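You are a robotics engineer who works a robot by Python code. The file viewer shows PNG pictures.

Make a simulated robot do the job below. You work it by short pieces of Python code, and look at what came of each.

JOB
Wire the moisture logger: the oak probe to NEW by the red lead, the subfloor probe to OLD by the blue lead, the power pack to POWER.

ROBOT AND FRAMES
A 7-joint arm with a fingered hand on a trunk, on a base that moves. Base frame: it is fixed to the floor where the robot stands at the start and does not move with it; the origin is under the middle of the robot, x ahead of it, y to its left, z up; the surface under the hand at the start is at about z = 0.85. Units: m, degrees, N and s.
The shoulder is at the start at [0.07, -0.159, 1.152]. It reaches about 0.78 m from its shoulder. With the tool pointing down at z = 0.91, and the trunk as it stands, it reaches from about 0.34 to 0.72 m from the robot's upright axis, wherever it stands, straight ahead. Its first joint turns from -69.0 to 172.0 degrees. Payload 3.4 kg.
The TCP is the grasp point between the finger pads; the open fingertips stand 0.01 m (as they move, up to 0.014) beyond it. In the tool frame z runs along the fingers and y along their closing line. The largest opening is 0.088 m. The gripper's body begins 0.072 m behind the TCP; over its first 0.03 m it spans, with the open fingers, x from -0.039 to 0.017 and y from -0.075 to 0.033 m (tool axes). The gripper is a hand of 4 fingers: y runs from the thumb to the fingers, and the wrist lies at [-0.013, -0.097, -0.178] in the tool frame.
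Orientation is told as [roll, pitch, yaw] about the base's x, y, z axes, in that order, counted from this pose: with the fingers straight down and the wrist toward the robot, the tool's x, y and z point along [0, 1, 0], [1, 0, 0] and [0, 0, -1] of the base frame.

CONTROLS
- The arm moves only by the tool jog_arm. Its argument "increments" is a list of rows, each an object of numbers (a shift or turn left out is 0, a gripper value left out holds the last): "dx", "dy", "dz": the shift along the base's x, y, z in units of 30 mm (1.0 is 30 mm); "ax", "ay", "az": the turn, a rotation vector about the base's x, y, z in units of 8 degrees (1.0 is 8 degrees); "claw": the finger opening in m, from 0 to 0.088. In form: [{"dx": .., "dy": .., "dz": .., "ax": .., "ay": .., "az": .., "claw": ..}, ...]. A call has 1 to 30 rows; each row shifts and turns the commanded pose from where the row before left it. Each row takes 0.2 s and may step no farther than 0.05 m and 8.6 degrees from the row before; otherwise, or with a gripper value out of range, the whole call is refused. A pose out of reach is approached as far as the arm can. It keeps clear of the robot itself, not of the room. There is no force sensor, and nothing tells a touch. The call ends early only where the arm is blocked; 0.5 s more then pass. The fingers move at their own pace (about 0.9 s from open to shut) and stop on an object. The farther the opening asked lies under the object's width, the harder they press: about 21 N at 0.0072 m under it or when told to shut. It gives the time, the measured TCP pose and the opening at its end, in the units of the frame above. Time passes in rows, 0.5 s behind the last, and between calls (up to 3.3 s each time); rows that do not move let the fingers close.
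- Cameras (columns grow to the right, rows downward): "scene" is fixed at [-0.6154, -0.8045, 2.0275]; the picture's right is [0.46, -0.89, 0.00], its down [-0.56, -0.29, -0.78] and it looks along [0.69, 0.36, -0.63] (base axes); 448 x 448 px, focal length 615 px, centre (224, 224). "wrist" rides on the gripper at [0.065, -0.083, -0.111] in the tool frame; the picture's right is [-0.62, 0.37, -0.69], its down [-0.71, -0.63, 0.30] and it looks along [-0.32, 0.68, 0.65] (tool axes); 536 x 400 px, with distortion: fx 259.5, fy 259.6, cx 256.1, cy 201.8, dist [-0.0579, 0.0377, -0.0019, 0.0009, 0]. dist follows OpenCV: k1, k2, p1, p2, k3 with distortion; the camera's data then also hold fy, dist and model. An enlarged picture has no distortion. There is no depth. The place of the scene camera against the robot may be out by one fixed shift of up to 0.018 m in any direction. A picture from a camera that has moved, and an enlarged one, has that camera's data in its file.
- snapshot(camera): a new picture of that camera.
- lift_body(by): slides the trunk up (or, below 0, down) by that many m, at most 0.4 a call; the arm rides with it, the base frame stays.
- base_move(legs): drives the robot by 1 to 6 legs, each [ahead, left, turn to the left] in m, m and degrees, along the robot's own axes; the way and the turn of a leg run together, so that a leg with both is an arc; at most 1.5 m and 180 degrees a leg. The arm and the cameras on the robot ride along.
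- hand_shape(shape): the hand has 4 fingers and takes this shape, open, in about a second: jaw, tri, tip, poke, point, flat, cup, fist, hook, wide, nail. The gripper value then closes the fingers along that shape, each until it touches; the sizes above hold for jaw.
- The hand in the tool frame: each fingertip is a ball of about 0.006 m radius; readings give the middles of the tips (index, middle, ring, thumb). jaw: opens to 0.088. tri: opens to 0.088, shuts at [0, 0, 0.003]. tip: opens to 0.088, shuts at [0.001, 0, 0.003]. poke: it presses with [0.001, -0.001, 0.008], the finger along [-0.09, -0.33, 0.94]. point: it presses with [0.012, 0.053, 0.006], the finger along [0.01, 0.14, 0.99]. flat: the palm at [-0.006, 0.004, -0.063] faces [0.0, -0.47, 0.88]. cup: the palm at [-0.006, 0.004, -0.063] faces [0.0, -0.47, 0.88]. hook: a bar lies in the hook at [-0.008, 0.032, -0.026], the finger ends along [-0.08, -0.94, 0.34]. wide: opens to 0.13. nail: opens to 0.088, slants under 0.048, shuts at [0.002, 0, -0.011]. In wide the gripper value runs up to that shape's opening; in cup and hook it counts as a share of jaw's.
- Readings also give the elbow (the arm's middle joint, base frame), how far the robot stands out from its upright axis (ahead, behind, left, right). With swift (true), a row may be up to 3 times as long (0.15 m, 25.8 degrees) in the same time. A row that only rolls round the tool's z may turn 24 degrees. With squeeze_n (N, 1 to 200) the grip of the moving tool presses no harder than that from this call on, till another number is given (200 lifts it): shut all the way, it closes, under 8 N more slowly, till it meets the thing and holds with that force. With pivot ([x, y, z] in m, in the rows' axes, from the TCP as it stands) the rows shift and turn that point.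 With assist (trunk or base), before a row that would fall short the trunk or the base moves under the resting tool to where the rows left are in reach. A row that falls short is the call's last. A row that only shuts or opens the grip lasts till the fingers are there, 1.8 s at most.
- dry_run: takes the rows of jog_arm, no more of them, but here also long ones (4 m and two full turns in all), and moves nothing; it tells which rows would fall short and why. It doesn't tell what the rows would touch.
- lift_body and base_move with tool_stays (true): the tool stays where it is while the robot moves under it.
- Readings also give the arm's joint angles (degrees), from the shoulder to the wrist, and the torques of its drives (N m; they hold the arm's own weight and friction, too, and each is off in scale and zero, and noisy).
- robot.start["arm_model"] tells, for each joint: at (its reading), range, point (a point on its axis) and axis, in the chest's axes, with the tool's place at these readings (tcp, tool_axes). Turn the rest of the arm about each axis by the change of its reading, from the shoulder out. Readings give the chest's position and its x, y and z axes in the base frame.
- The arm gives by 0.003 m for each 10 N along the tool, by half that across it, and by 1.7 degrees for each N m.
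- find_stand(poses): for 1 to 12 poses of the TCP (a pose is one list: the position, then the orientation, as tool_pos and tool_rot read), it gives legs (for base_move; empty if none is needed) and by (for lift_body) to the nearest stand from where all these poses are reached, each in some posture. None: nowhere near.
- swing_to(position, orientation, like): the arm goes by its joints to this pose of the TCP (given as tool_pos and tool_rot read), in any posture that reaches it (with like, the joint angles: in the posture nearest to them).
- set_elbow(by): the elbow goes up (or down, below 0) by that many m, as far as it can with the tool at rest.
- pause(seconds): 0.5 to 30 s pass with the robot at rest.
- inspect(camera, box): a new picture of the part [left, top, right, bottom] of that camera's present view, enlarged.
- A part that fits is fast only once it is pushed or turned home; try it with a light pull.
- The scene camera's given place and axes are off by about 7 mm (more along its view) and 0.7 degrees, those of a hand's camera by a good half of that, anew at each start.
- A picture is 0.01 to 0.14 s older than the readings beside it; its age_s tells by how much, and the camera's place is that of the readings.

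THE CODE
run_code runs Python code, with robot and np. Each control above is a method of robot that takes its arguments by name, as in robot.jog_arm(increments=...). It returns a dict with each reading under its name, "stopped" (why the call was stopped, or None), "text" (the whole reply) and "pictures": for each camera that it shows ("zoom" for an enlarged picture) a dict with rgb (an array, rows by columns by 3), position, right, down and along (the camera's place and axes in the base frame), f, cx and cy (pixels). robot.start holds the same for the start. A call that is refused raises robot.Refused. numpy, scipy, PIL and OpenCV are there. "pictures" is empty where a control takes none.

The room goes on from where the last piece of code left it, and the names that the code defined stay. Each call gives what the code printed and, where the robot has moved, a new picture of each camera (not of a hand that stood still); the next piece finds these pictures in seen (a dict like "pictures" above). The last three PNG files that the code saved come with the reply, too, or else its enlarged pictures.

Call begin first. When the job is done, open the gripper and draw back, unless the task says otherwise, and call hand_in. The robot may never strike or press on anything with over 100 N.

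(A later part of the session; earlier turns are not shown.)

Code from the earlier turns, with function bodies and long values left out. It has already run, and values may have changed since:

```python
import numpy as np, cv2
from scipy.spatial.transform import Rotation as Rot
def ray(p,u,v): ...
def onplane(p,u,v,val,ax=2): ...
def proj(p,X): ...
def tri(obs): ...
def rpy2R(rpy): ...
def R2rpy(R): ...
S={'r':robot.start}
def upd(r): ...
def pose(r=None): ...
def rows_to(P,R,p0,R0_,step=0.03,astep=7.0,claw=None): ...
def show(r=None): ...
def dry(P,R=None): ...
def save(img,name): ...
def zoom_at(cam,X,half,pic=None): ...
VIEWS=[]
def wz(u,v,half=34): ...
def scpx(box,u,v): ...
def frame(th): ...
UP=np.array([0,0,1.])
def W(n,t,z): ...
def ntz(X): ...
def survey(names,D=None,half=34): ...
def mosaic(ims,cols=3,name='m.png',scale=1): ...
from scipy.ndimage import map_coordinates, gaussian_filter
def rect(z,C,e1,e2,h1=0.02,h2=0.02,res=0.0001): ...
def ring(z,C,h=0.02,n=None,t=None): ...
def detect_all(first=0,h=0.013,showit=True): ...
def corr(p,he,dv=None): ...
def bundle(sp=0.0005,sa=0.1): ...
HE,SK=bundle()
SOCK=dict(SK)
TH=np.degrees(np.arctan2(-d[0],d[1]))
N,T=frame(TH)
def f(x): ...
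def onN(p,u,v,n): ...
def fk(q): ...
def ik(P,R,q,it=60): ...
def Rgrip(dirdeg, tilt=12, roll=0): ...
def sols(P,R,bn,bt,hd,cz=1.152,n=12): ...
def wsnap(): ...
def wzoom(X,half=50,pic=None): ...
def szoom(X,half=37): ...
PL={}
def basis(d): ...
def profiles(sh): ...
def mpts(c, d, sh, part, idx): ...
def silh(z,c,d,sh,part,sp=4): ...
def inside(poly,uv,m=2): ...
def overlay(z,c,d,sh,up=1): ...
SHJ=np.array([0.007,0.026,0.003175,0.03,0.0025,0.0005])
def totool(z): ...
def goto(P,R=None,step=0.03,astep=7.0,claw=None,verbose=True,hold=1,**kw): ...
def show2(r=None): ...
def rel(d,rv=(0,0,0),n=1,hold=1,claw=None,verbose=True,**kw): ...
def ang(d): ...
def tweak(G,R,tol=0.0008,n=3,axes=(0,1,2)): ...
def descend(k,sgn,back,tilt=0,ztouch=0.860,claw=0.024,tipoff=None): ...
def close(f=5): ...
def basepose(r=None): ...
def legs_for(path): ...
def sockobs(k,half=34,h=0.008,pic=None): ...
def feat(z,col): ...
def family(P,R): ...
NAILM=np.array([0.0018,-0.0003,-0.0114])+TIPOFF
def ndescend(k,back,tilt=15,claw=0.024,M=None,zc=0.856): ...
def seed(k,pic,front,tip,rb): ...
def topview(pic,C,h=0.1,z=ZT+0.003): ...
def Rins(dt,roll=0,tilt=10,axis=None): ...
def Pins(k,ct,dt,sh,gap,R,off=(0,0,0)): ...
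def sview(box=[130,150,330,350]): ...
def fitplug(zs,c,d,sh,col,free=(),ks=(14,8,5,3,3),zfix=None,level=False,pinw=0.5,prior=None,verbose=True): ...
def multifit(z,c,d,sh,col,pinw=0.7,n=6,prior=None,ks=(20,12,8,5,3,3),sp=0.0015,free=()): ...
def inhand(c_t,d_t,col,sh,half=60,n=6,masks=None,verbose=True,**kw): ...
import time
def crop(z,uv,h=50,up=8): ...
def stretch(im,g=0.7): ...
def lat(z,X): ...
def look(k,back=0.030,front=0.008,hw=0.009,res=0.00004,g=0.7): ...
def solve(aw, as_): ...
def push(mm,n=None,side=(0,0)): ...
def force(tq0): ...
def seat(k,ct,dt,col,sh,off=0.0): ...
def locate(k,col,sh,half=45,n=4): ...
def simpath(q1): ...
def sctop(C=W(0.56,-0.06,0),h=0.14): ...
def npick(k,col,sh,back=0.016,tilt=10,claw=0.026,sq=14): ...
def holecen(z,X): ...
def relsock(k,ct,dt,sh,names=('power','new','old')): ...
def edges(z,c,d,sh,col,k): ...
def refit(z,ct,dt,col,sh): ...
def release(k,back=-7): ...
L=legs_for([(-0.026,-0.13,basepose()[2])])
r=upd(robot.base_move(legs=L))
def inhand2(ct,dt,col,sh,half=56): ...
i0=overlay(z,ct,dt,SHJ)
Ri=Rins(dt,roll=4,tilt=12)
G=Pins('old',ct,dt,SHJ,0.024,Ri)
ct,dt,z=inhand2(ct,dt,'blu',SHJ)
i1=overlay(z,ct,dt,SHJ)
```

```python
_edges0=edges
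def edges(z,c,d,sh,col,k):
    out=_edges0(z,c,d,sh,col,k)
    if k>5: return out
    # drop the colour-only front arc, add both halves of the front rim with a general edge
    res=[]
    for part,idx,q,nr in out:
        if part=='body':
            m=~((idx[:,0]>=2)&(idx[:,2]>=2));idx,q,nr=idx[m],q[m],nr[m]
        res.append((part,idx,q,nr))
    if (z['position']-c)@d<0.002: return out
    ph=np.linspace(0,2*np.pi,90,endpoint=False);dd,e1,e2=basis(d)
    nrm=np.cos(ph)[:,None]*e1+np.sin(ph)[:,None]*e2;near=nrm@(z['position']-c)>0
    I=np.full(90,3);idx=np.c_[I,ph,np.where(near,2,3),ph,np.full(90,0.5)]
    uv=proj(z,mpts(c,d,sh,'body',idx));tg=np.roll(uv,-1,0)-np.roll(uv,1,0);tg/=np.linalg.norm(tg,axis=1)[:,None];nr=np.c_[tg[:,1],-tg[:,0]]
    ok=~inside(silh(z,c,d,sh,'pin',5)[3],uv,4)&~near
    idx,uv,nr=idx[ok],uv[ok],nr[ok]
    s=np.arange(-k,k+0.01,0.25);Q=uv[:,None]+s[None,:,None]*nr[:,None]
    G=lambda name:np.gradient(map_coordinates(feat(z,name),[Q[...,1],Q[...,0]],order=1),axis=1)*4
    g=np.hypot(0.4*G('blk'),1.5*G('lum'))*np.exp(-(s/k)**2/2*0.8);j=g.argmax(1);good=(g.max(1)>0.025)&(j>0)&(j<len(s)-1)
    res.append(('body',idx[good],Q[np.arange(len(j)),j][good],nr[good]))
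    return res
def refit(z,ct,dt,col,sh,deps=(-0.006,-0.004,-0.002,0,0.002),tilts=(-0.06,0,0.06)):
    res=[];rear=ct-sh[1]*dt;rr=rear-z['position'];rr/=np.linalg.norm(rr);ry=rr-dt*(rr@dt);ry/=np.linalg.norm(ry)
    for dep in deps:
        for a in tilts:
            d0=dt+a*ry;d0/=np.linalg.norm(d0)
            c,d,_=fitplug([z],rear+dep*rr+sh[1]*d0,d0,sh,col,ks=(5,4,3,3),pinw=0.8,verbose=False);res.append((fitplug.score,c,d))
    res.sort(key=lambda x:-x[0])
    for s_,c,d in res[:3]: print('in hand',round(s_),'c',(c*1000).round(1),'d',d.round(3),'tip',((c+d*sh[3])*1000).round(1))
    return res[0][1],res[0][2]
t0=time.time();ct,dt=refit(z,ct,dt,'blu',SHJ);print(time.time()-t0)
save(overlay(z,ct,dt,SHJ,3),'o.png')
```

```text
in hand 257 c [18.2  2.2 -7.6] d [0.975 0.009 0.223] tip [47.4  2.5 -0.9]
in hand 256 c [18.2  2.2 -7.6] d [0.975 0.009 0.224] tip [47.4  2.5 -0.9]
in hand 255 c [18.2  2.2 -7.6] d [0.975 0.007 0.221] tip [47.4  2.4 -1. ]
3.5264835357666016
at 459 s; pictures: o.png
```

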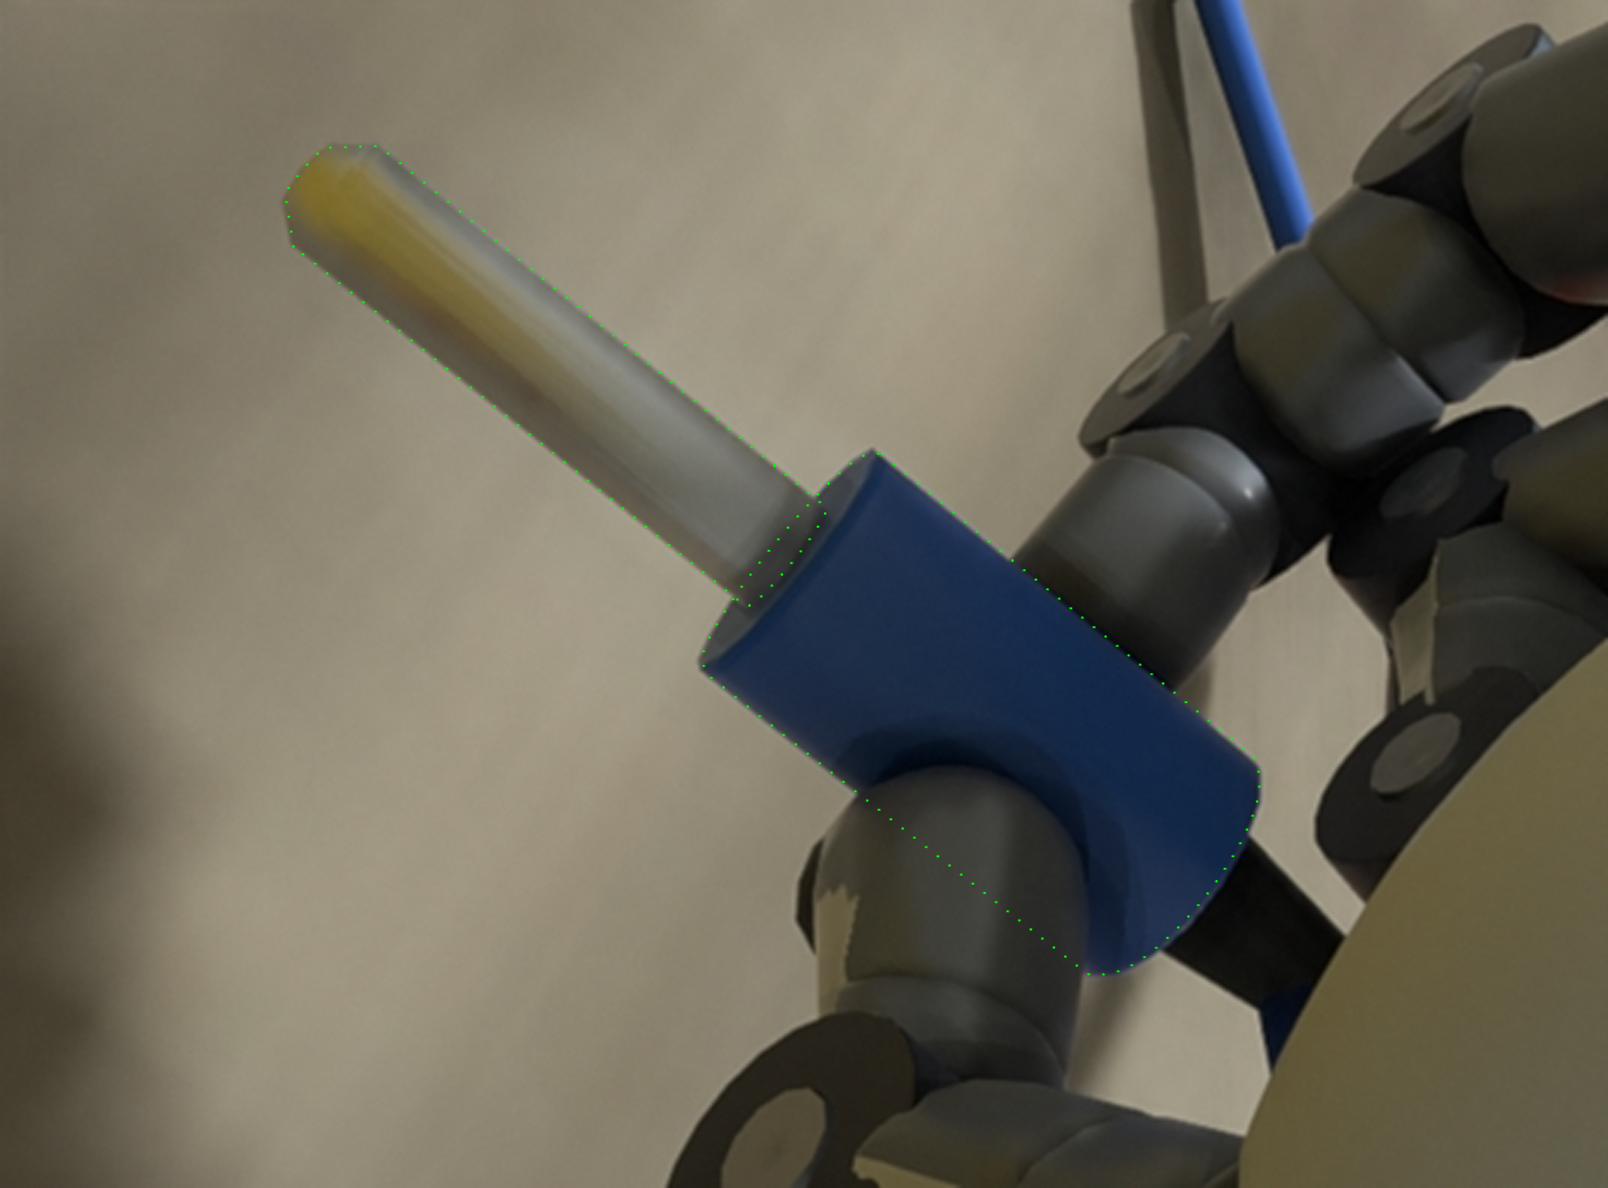

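```python
Ri=Rins(dt,roll=3,tilt=12);G=Pins('old',ct,dt,SHJ,0.014,Ri);print(R2rpy(Ri),ntz(G))
goto(G,Ri,step=0.004,astep=2);tweak(G,Ri,n=2)
rel(N*0.004,n=3,hold=2)
ct,dt,z=inhand2(ct,dt,'blu',SHJ)
e=relsock('old',ct,dt,SHJ)
look('old',back=0.030,front=0.008,hw=0.009,res=0.00004,g=1.2)
```

```text
[  12.9301    2.9958 -109.2506] [ 0.6827 -0.1781  0.8896]
t 460.5 ntz [ 0.6816 -0.1784  0.8907] rot [12.8, 2.9, -109.3] grip 0.0097 q [110, 80, 47, 72, -111, -88, 145] elb [ 0.41 -0.26  1.16] 
t 462.2 ntz [ 0.6818 -0.1789  0.8883] rot [13.1, 3.2, -109.3] grip 0.0097 q [110, 80, 47, 72, -111, -88, 145] elb [ 0.41 -0.26  1.16] 
t 463.2 ntz [ 0.6857 -0.1774  0.8906] rot [13.1, 3.2, -109.3] grip 0.0096 q [110, 79, 47, 71, -110, -87, 145] elb [ 0.41 -0.26  1.16] 
in hand 252 c [15.2  1.4 -6. ] d [ 0.968 -0.03   0.248] tip [44.2  0.5  1.5]
in hand 252 c [15.2  1.4 -6. ] d [ 0.969 -0.031  0.247] tip [44.2  0.5  1.4]
in hand 252 c [15.2  1.4 -6. ] d [ 0.968 -0.03   0.248] tip [44.2  0.5  1.5]
['old'] res [ 0. -0.] cam corr [ 0.4 -0.7  0.6] [-0.04 -0.02  0.  ]
socket-tip ntz mm [13.17 -1.89  1.08] axis off deg (t,z) [ 2.3 -1.1]
lateral axes ntz [[-0.0, -0.82, 0.57], [0.0, 0.82, 0.58]] px per mm 25.0 rows 450
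at 463 s; pictures: scene, wrist, look.png
```

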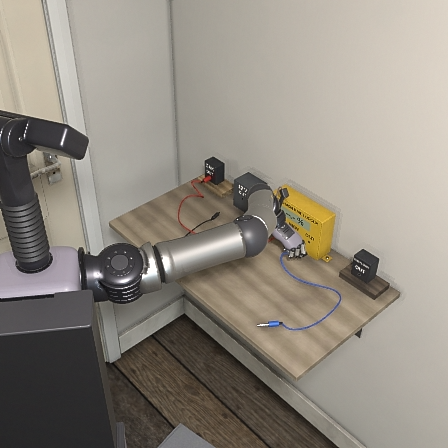

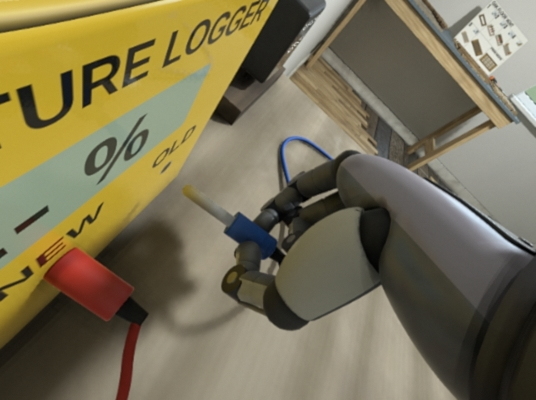

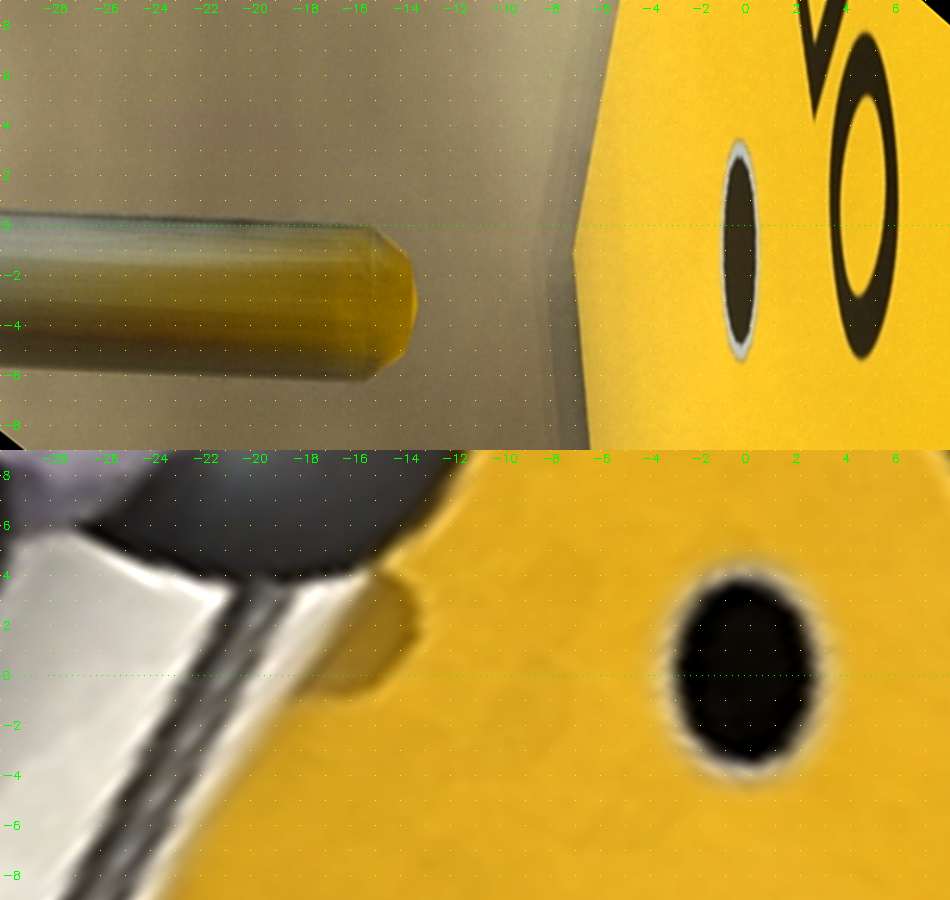

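```python
dv=solve(2.1,-2.1)
upd(robot.jog_arm(increments=[{'claw':0.0},{'dx':0.0}],squeeze_n=18))
rv=np.cross(N,look.E[0])*2.2;p,R=pose();tipv=R@(ct+dt*SHJ[3])
dp=dv+N*0.006-np.cross(np.radians(rv),tipv)
rel(dp,rv,n=4,hold=2)
look('old',back=0.030,front=0.008,hw=0.009,res=0.00004,g=1.2)
```

```text
move t,z mm [-2.56 -0.01]
t 465.1 ntz [ 0.6916 -0.1803  0.8874] rot [14.1, 2.9, -110.7] grip 0.0099 q [109, 78, 47, 69, -110, -86, 146] elb [ 0.41 -0.25  1.16] 
lateral axes ntz [[0.0, -0.83, 0.55], [0.0, 0.82, 0.58]] px per mm 25.0 rows 450
at 465 s; pictures: scene, wrist, look.png
```

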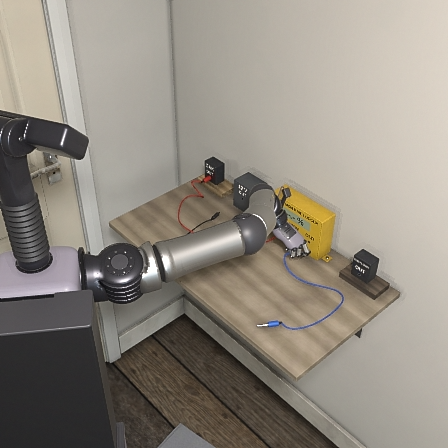

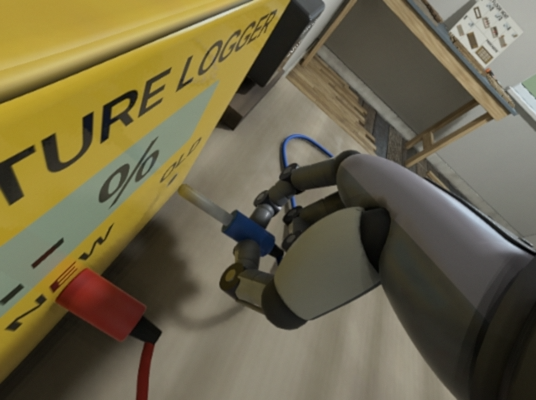

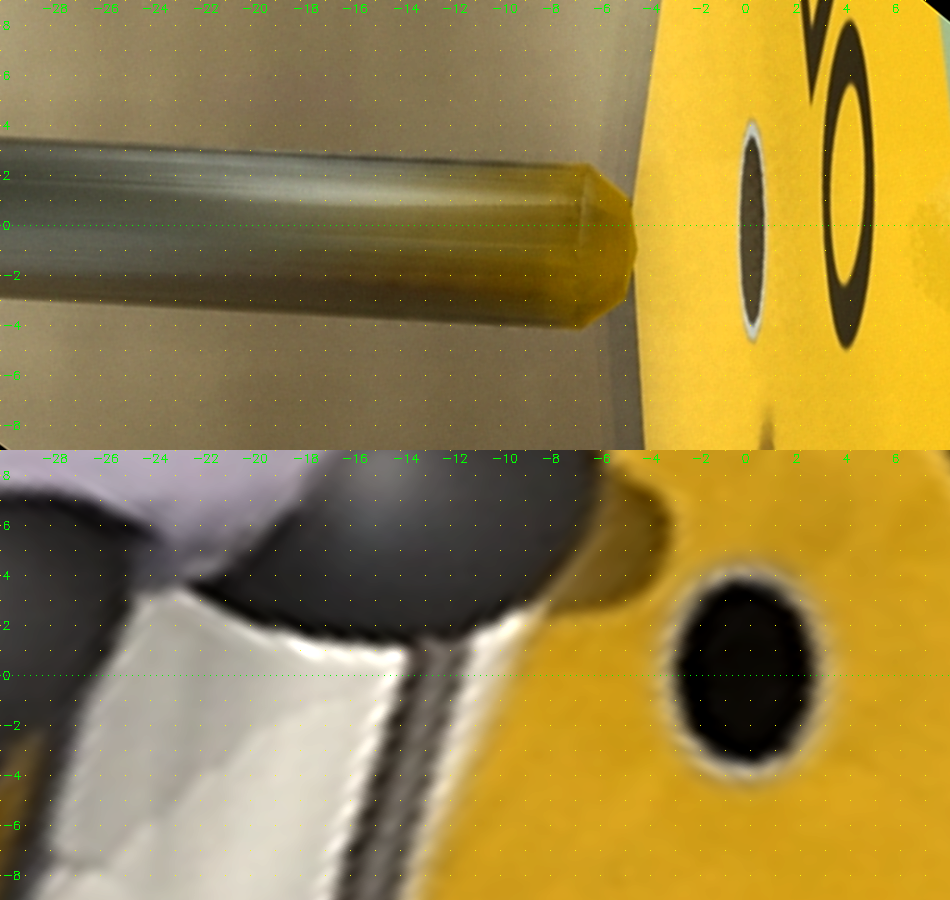

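```python
print(S['r']['fingertips'])
ct,dt,z=inhand2(ct,dt,'blu',SHJ)
p,R=pose();tip=ct+dt*SHJ[3]
print('model',ntz(SOCK['old']-(p+R@tip))*1000,np.degrees(ntz(R@dt)[1:]))
mosaic([overlay(z,ct,dt,SHJ,2),cv2.resize(szoom(SOCK['old']-N*0.03)['rgb'],None,fx=1.76,fy=1.76)],2,scale=0.85)
```

```text
[[0.0057, 0.011, -0.011], [-0.0075, -0.0022, -0.0481], [-0.0214, -0.0039, -0.0556], [0.0042, -0.0095, -0.0128]]
in hand 248 c [19.2 -0.3 -9.9] d [ 0.975 -0.124  0.183] tip [48.5 -4.1 -4.4]
in hand 246 c [19.2 -0.3 -9.9] d [ 0.975 -0.124  0.184] tip [48.5 -4.1 -4.4]
in hand 218 c [16.5  1.1 -8.9] d [ 0.975 -0.213  0.059] tip [45.8 -5.3 -7.1]
model [ 5.0651 -2.9903 -2.7903] [6.0223 3.7754]
at 465 s; pictures: m.png
```

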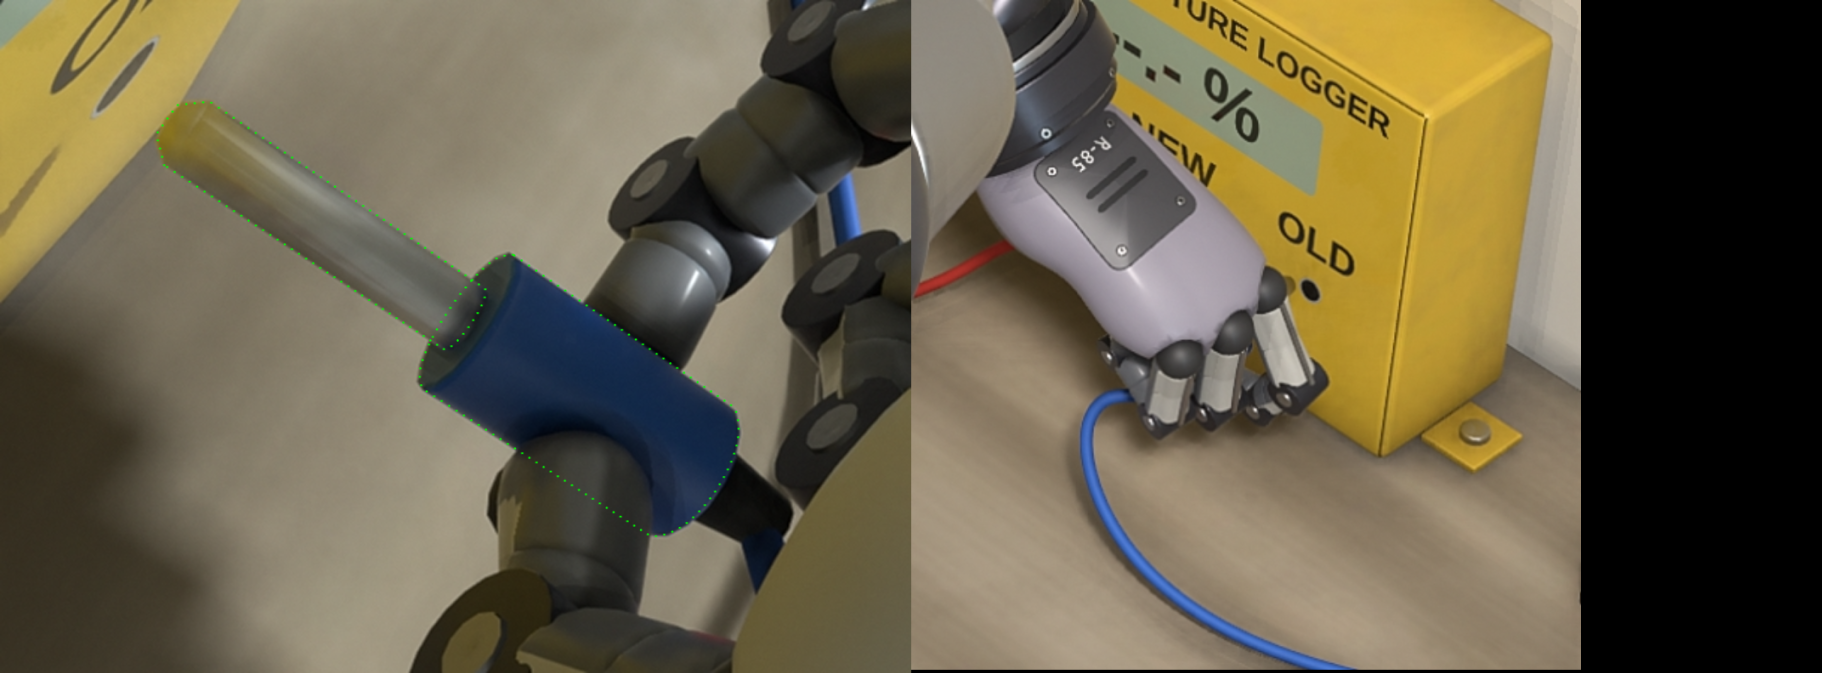

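```python
Ri=Rins(dt,roll=3,tilt=12);G=Pins('old',ct,dt,SHJ,0.010,Ri,off=(0,-0.0007,-0.001));print(R2rpy(Ri),ntz(G))
goto(G,Ri,step=0.003,astep=2);tweak(G,Ri,n=2)
rel(N*0.003,n=2,hold=2)
ct,dt,z=inhand2(ct,dt,'blu',SHJ)
p,R=pose();print('model',ntz(SOCK['old']-(p+R@(ct+dt*SHJ[3])))*1000,np.degrees(ntz(R@dt)[1:]))
look('old',back=0.030,front=0.008,hw=0.009,res=0.00004,g=1.2)
```

```text
[  10.2889    2.8931 -116.9241] [ 0.6857 -0.179   0.8867]
t 466.4 ntz [ 0.6867 -0.1781  0.8873] rot [10.4, 3.0, -117.0] grip 0.0099 q [106, 74, 47, 62, -102, -89, 145] elb [ 0.42 -0.23  1.17] 
t 468.3 ntz [ 0.6866 -0.1792  0.8849] rot [10.1, 2.8, -116.8] grip 0.0086 q [106, 73, 47, 61, -101, -89, 145] elb [ 0.42 -0.23  1.17] 
t 469.2 ntz [ 0.6898 -0.1796  0.8855] rot [10.1, 2.8, -116.9] grip 0.0086 q [105, 72, 47, 60, -101, -88, 144] elb [ 0.42 -0.23  1.16] 
in hand 221 c [20.3  3.  -8.3] d [0.973 0.181 0.144] tip [49.4  8.5 -4. ]
in hand 220 c [20.2  3.  -8.3] d [0.974 0.179 0.143] tip [49.4  8.4 -4. ]
in hand 220 c [20.2  3.  -8.3] d [0.974 0.179 0.143] tip [49.4  8.4 -4. ]
model [ 6.4358 13.7377  3.2358] [-17.3302   1.1242]
lateral axes ntz [[-0.0, -0.83, 0.56], [0.0, 0.82, 0.58]] px per mm 25.0 rows 450
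at 469 s; pictures: scene, wrist, look.png
```

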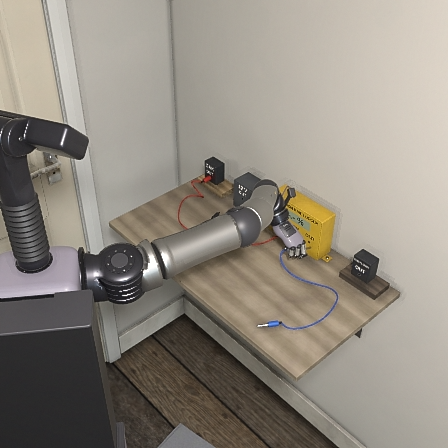

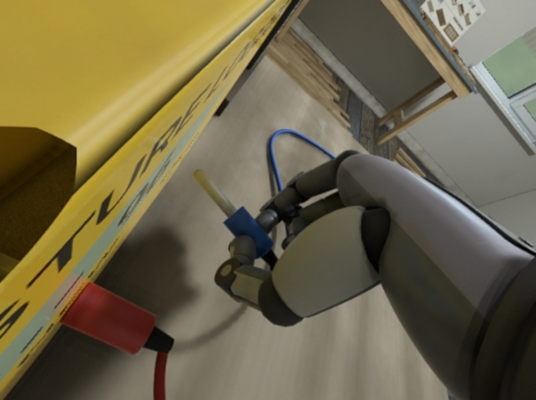

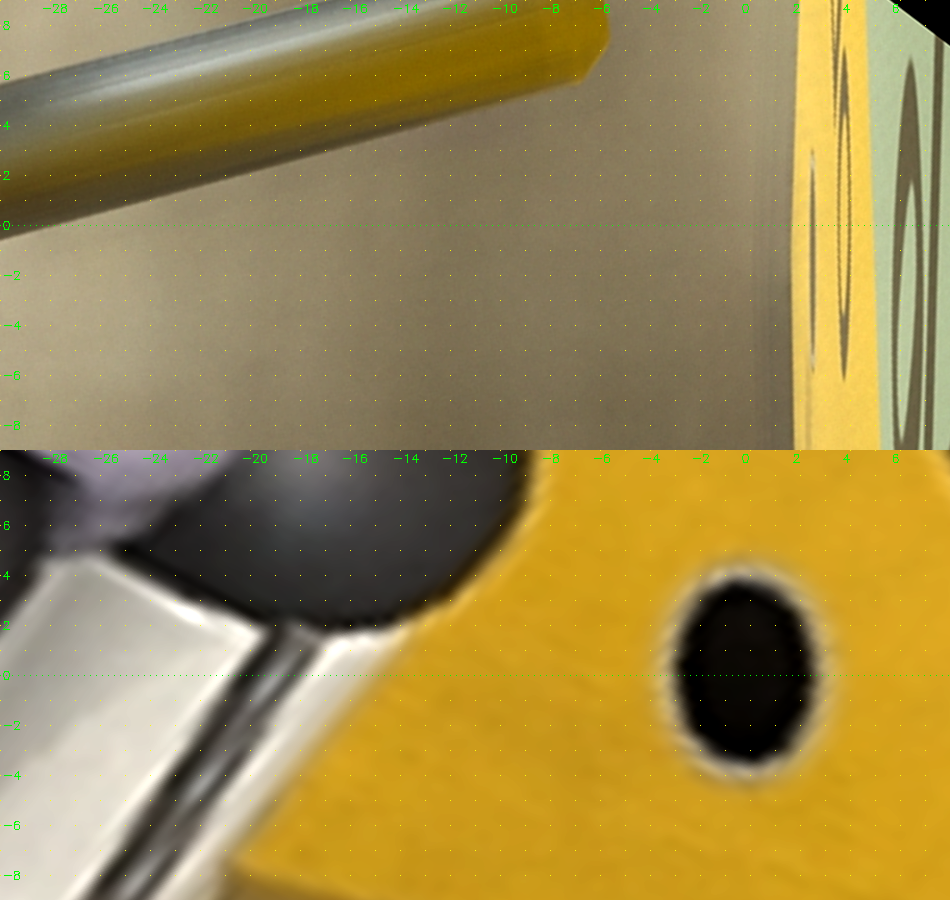

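```python
print(S['r']['fingertips'])
rel(-N*0.03+UP*0.003,n=4)
upd(robot.jog_arm(increments=[{'claw':0.0},{'dx':0.0}],squeeze_n=8));print(S['r']['fingertips'])
Rg=Rgrip(TH+15,10,0)
goto(W(0.61,-0.20,0.88),Rg,step=0.01,astep=3)
goto(W(0.61,-0.20,0.855),Rg,step=0.006)
a0=wz(235,225,60)['rgb']
rel(UP*(0.8465-pose()[0][2]),n=3)
rel([0,0,0],claw=0.028,hold=4);a1=wz(235,225,60)['rgb']
p,R=pose();d=R[:,0]*[1,1,0];d/=np.linalg.norm(d);c=p+0.016*d;c[2]=0.857;PL['blu1']=(c,d)
rel(UP*0.045-N*0.015,n=5)
im=locate('blu1','blu',SHJ,n=8);mosaic([a0,a1,im,topview(wsnap(),PL['blu1'][0])],2)
```

```text
[[0.0028, 0.0107, -0.0112], [-0.0075, -0.0022, -0.0481], [-0.0214, -0.0039, -0.0556], [0.0071, -0.0098, -0.0119]]
t 470.5 ntz [ 0.6609 -0.1785  0.8891] rot [10.1, 2.8, -116.8] grip 0.0086 q [111, 79, 46, 72, -106, -93, 150] elb [ 0.41 -0.26  1.16] 
[[0.0028, 0.0107, -0.0112], [-0.0075, -0.0022, -0.0481], [-0.0214, -0.0039, -0.0556], [0.0028, -0.0104, -0.0112]]
t 473.9 ntz [ 0.6081 -0.2017  0.88  ] rot [10.2, -0.2, -94.8] grip 0.0094 q [116, 100, 49, 101, -130, -97, 139] elb [ 0.36 -0.34  1.13] 
t 475.4 ntz [ 0.6101 -0.199   0.8562] rot [10.2, -0.2, -94.8] grip 0.0094 q [115, 98, 45, 98, -129, -92, 142] elb [ 0.37 -0.33  1.13] 
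t 476.3 ntz [ 0.6097 -0.1984  0.8455] rot [10.1, -0.2, -94.8] grip 0.0095 q [114, 96, 43, 97, -128, -90, 144] elb [ 0.37 -0.33  1.13] 
t 478.2 ntz [ 0.6096 -0.1985  0.8453] rot [10.2, -0.2, -94.9] grip 0.028 q [114, 96, 43, 97, -128, -90, 144] elb [ 0.37 -0.33  1.13] 
t 480.4 ntz [ 0.5958 -0.1991  0.8898] rot [10.2, -0.2, -94.9] grip 0.028 q [117, 103, 51, 104, -131, -100, 139] elb [ 0.36 -0.35  1.12] 
blu1 [ 0.6253 -0.1929  0.8572] dir -0.9 score 309 moved [0.0003 0.0015 0.0002]
at 480 s; pictures: scene, wrist, m.png
```

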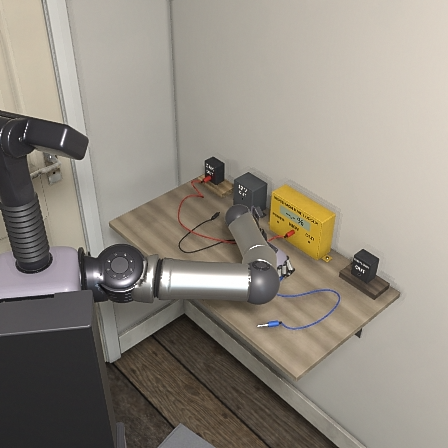

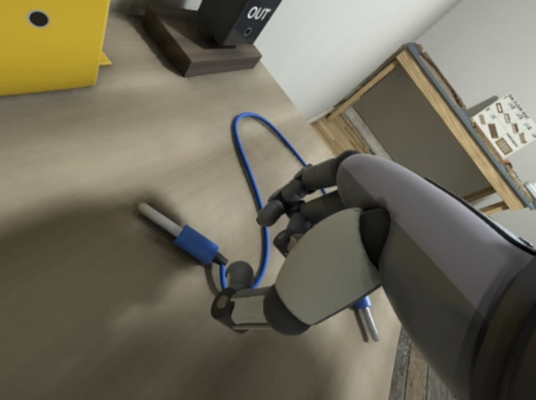

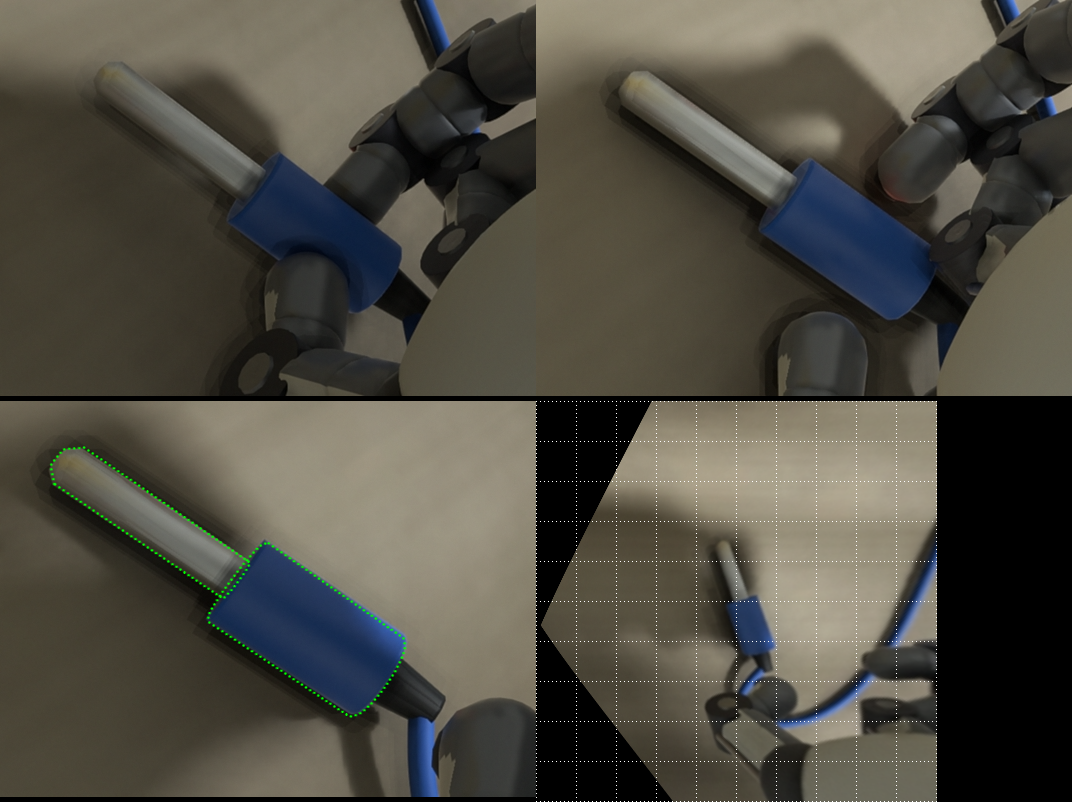

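```python
def npick(k,col,sh,back=0.016,tilt=10,claw=0.026,sq=10):
    G,Rg=ndescend(k,back,tilt=tilt,claw=claw)
    rel([0,0,G[2]+0.0005-pose()[0][2]],n=3)
    a0=wz(255,245,55)['rgb'];close(5)
    r=rel([0,0,0.008],n=2);print(r['fingertips']);a1=wz(255,245,55)['rgb']
    r=upd(robot.jog_arm(increments=[{'claw':0.0},{'dx':0.0},{'dx':0.0}],squeeze_n=sq));print(r['grip_width'],r['fingertips'])
    rel([0,0,0.025],n=4)
    a_=np.radians(tilt);d0=np.array([np.cos(a_),0,np.sin(a_)])
    ct,dt,z=inhand2(NAILM+back*d0+[0.001,0,0.0],d0,col,sh,half=52)
    mosaic([a0,a1,overlay(z,ct,dt,sh)],3);return ct,dt
ct,dt=npick('blu1','blu',SHJ,back=0.016,tilt=12,sq=10)
Ri=Rins(dt,roll=7,tilt=12);G=Pins('old',ct,dt,SHJ,0.02,Ri,off=(0,-0.0007,-0.001));print(R2rpy(Ri),ntz(G))
goto(G-N*0.03,Ri,step=0.008,astep=3);goto(G,Ri,step=0.006)
ct,dt,z=inhand2(ct,dt,'blu',SHJ);print(S['r']['fingertips']);save(overlay(z,ct,dt,SHJ),'o.png')
```

```text
t 482.1 ntz [ 0.6134 -0.1979  0.8598] rot [12.1, 0.0, -90.6] grip 0.0257 q [115, 100, 46, 101, -133, -90, 139] elb [ 0.37 -0.35  1.12] 
t 484.1 ntz [ 0.6133 -0.1982  0.8494] rot [12.0, 0.2, -91.1] grip 0.0257 q [114, 99, 44, 99, -132, -88, 141] elb [ 0.37 -0.34  1.13] 
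err ntz mm [-0.1 -0.3  5.1] zt 0.8442891610456116
t 485.0 ntz [ 0.6143 -0.1975  0.8448] rot [12.0, 0.0, -91.2] grip 0.026 q [114, 99, 44, 99, -132, -88, 142] elb [ 0.37 -0.34  1.13] 
closed 0.0121 [[0.0035, 0.009, -0.0096], [-0.0068, -0.003, -0.0404], [-0.0205, -0.0062, -0.0457], [0.002, -0.0154, -0.0116]] [ 0.6142 -0.197   0.8445]
t 487.1 ntz [ 0.6125 -0.198   0.8507] rot [12.0, 0.1, -91.3] grip 0.0092 q [114, 100, 45, 100, -132, -89, 141] elb [ 0.37 -0.34  1.13] 
[[0.0028, 0.0088, -0.0114], [-0.0066, -0.0028, -0.0472], [-0.0213, -0.0048, -0.0529], [0.0018, -0.0147, -0.0123]]
0.0085 [[0.0025, 0.0075, -0.011], [-0.0067, -0.0016, -0.0487], [-0.0202, -0.0039, -0.0552], [0.0027, -0.013, -0.012]]
t 489.3 ntz [ 0.6118 -0.1968  0.8765] rot [12.0, 0.1, -91.3] grip 0.0082 q [116, 102, 49, 102, -133, -94, 137] elb [ 0.36 -0.35  1.12] 
in hand 264 c [15.1 -0.1 -9.6] d [ 0.973 -0.008  0.233] tip [44.3 -0.3 -2.7]
in hand 263 c [15.1 -0.1 -9.7] d [ 0.973 -0.008  0.232] tip [44.3 -0.3 -2.7]
in hand 263 c [15.1 -0.1 -9.6] d [ 0.972 -0.007  0.233] tip [44.3 -0.3 -2.7]
[  13.399     7.0054 -110.216 ] [ 0.6803 -0.1799  0.8871]
t 491.8 ntz [ 0.6525 -0.1824  0.8871] rot [13.5, 7.0, -109.8] grip 0.0082 q [118, 89, 46, 84, -116, -91, 149] elb [ 0.39 -0.3   1.15] 
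t 493.2 ntz [ 0.679  -0.1802  0.8873] rot [13.4, 7.0, -110.4] grip 0.0082 q [115, 83, 44, 74, -110, -86, 146] elb [ 0.4  -0.28  1.16] 
in hand 252 c [14.  -1.8 -9.8] d [ 0.972 -0.008  0.233] tip [43.1 -2.  -2.8]
in hand 251 c [14.  -1.8 -9.8] d [ 0.972 -0.007  0.235] tip [43.2 -2.  -2.7]
in hand 251 c [14.  -1.8 -9.8] d [ 0.972 -0.006  0.236] tip [43.1 -1.9 -2.7]
[[0.0025, 0.0075, -0.011], [-0.0067, -0.0016, -0.0487], [-0.0202, -0.0039, -0.0552], [0.0027, -0.013, -0.012]]
at 493 s; pictures: scene, wrist, m.png, o.png
```

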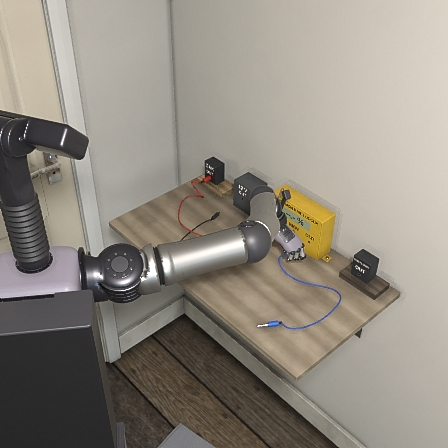

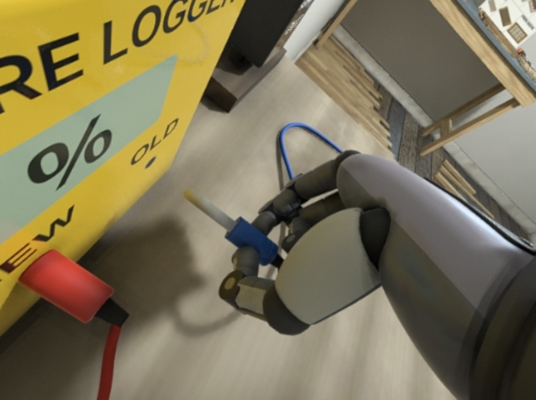

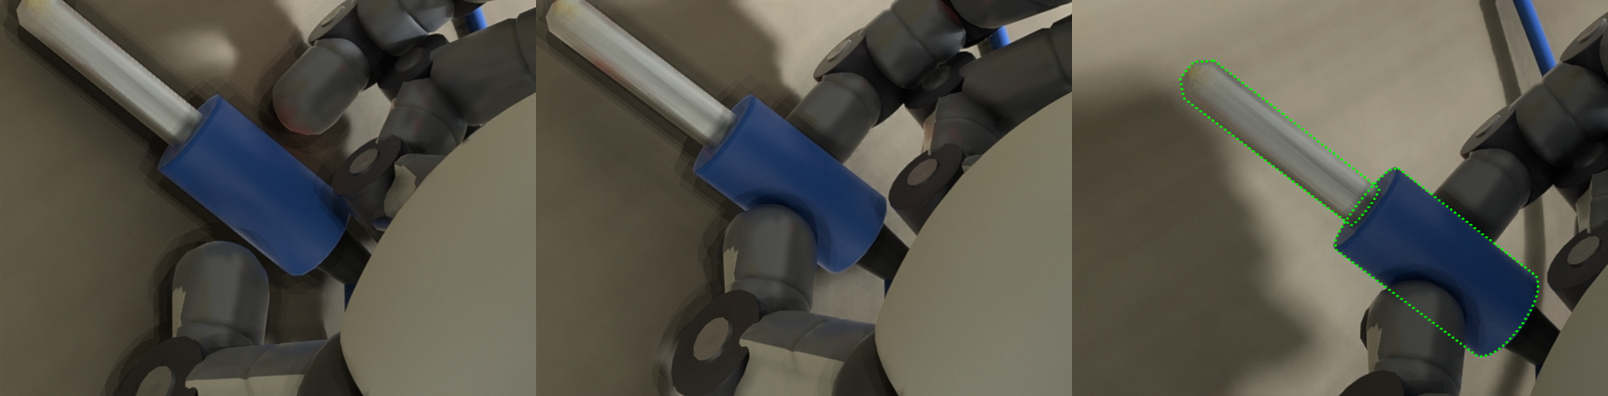

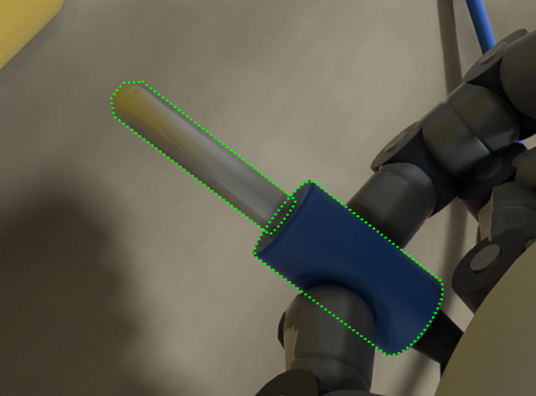

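```python
Ps=[];Rs=[]
for V in VIEWS:
    p,R=V['pose'];q=corr(V['pic'],HE);Ps.append(R.T@(q['position']-p));Rs.append(R.T@np.stack([q['right'],q['down'],q['along']],1))
CAMP=np.median(Ps,0);CAMR=Rot.from_matrix(Rs).mean().as_matrix();print(CAMP,np.std(Ps,0))
def totool(z):
    q=dict(z);q['position']=CAMP.copy();q['right'],q['down'],q['along']=CAMR.T;return q
def campose(pic):
    R=np.stack([pic['right'],pic['down'],pic['along']],1)@CAMR.T;return pic['position']-R@CAMP,R
def sync():
    p,R=campose(wsnap());r=dict(S['r']);r['tool_pos']=p.tolist();r['tool_rot']=R2rpy(R).round(2).tolist();S['r']=r
sync();show2()
ct,dt,z=inhand2(ct,dt,'blu',SHJ)
G=Pins('old',ct,dt,SHJ,0.008,Ri,off=(0,-0.0007,-0.001))
goto(G,Ri,step=0.004,astep=2,hold=2);sync()
ct,dt,z=inhand2(ct,dt,'blu',SHJ)
e=relsock('old',ct,dt,SHJ)
look('old',back=0.030,front=0.008,hw=0.009,res=0.00004,g=1.2)
```

```text
[ 0.0596 -0.0819 -0.1091] [0.0008 0.0009 0.0009]
t 493.2 ntz [ 0.6785 -0.1813  0.8886] rot [13.39, 6.91, -110.39] grip 0.0082 q [115, 83, 44, 74, -110, -86, 146] elb [ 0.4  -0.28  1.16] 
in hand 246 c [14.3 -2.8 -8.4] d [ 0.972 -0.007  0.234] tip [43.4 -3.  -1.4]
in hand 243 c [14.3 -2.8 -8.4] d [ 0.973 -0.009  0.232] tip [43.4 -3.1 -1.5]
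in hand 243 c [14.3 -2.9 -8.5] d [ 0.973 -0.01   0.23 ] tip [43.5 -3.2 -1.6]
t 494.5 ntz [ 0.6929 -0.1809  0.8866] rot [13.5, 7.1, -110.3] grip 0.0082 q [113, 80, 44, 69, -108, -84, 144] elb [ 0.41 -0.27  1.16] 
in hand 256 c [14.2 -2.7 -8.3] d [ 0.973 -0.007  0.232] tip [43.4 -2.9 -1.3]
in hand 255 c [14.2 -2.7 -8.3] d [ 0.973 -0.007  0.232] tip [43.4 -2.9 -1.3]
in hand 254 c [14.2 -2.7 -8.3] d [ 0.973 -0.007  0.232] tip [43.4 -2.9 -1.3]
['old'] res [ 0. -0.] cam corr [-0.  -1.9  1. ] [-0.09 -0.   -0.01]
socket-tip ntz mm [7.08 2.52 2.82] axis off deg (t,z) [-0.1 -0. ]
lateral axes ntz [[0.0, -0.87, 0.5], [0.0, 0.82, 0.58]] px per mm 25.0 rows 450
at 495 s; pictures: scene, wrist, look.png
```

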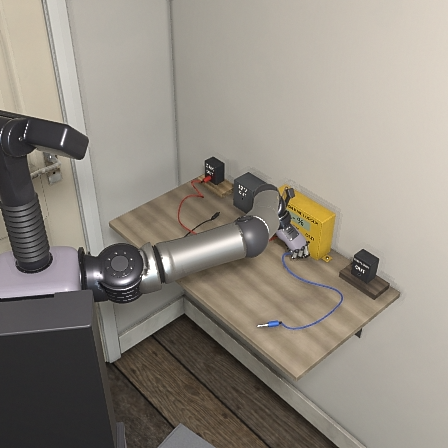

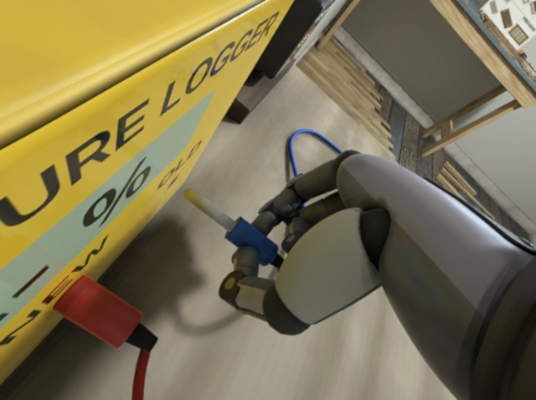

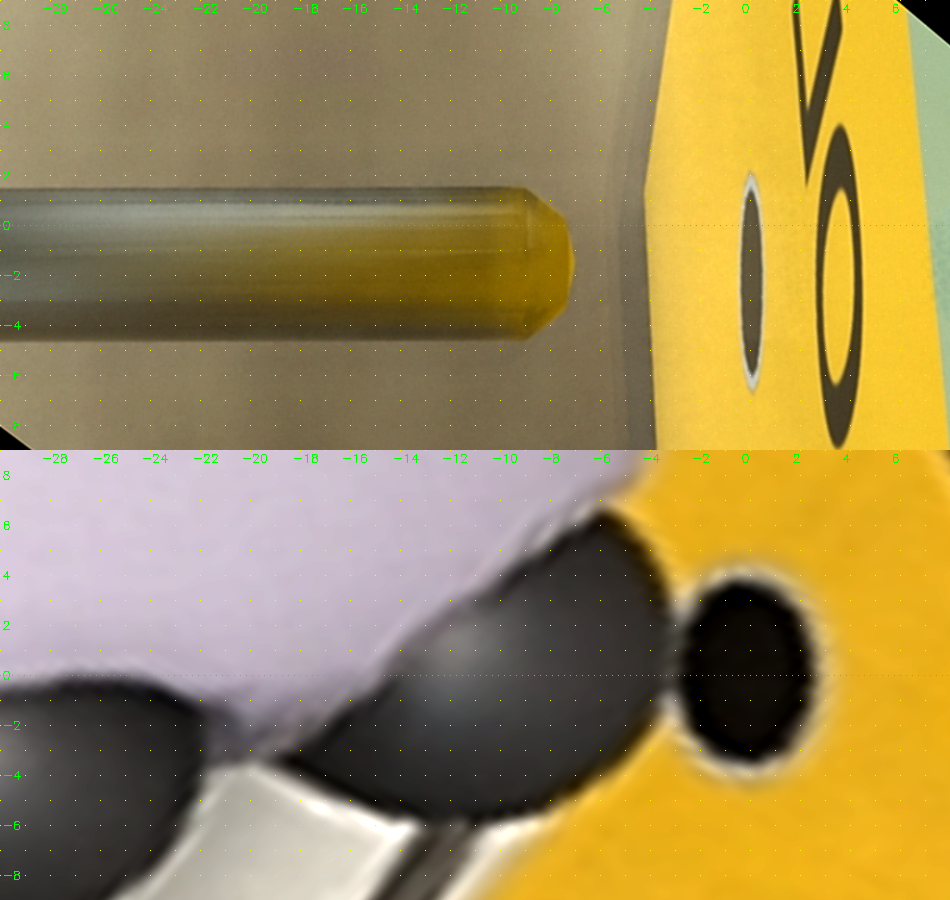

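```python
def turn_about_tip(rv,dv=np.zeros(3),n=4,sh=None):
    p,R=pose();tipv=R@(ct+dt*(sh if sh is not None else SHJ)[3])
    return rel(dv+tipv-Rot.from_rotvec(rv,degrees=True).apply(tipv),rv,n=n,hold=2)
dv=solve(-0.7,2.0)
turn_about_tip(-N*8,dv)
look('old',back=0.030,front=0.008,hw=0.009,res=0.00004,g=1.2)
```

```text
move t,z mm [1.54 1.28]
t 495.8 ntz [ 0.6925 -0.1828  0.8878] rot [13.3, -1.1, -110.3] grip 0.0082 q [110, 74, 42, 66, -108, -86, 145] elb [ 0.42 -0.24  1.17] 
lateral axes ntz [[0.0, -0.79, 0.61], [0.0, 0.82, 0.58]] px per mm 25.0 rows 450
at 496 s; pictures: scene, wrist, look.png
```

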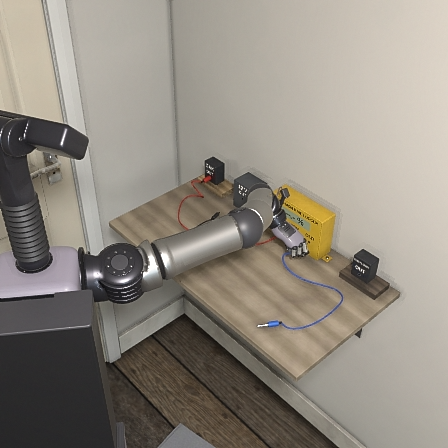

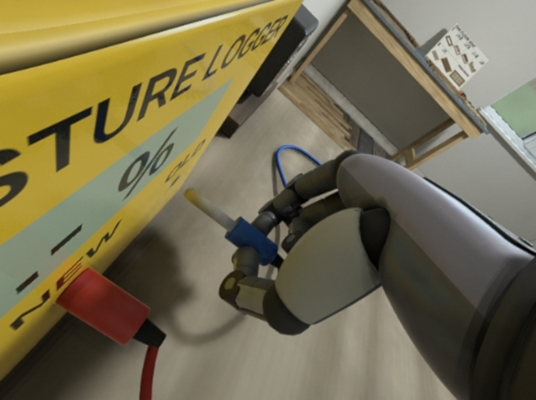

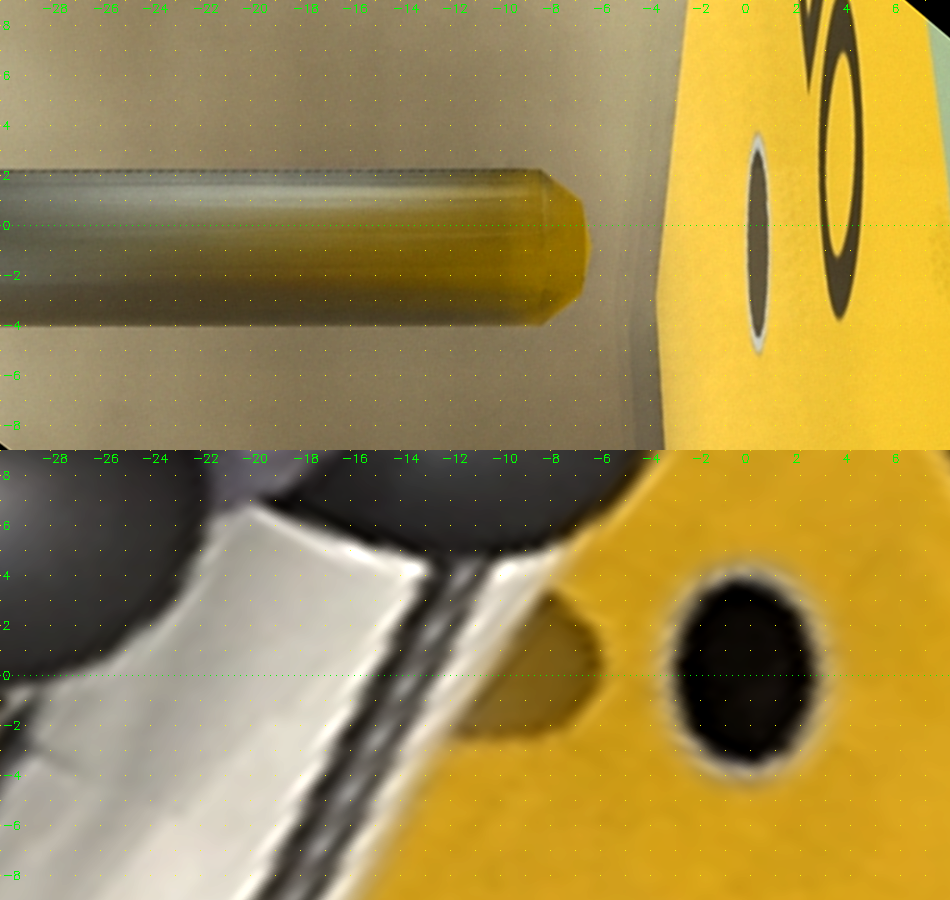

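```python
dv=solve(0.2,-0.5)
rel(N*0.0045+dv*0.7,n=3,hold=2);TQ0=np.array(S['r']['joint torques'])
look('old',back=0.020,front=0.008,hw=0.007,res=0.00004,g=1.2)
```

```text
move t,z mm [-0.44 -0.24]
t 497.2 ntz [ 0.6983 -0.1817  0.8876] rot [13.2, -1.1, -110.4] grip 0.0082 q [109, 73, 42, 64, -107, -86, 144] elb [ 0.42 -0.23  1.17] 
lateral axes ntz [[0.0, -0.8, 0.61], [0.0, 0.82, 0.58]] px per mm 25.0 rows 350
at 497 s; pictures: scene, wrist, look.png
```

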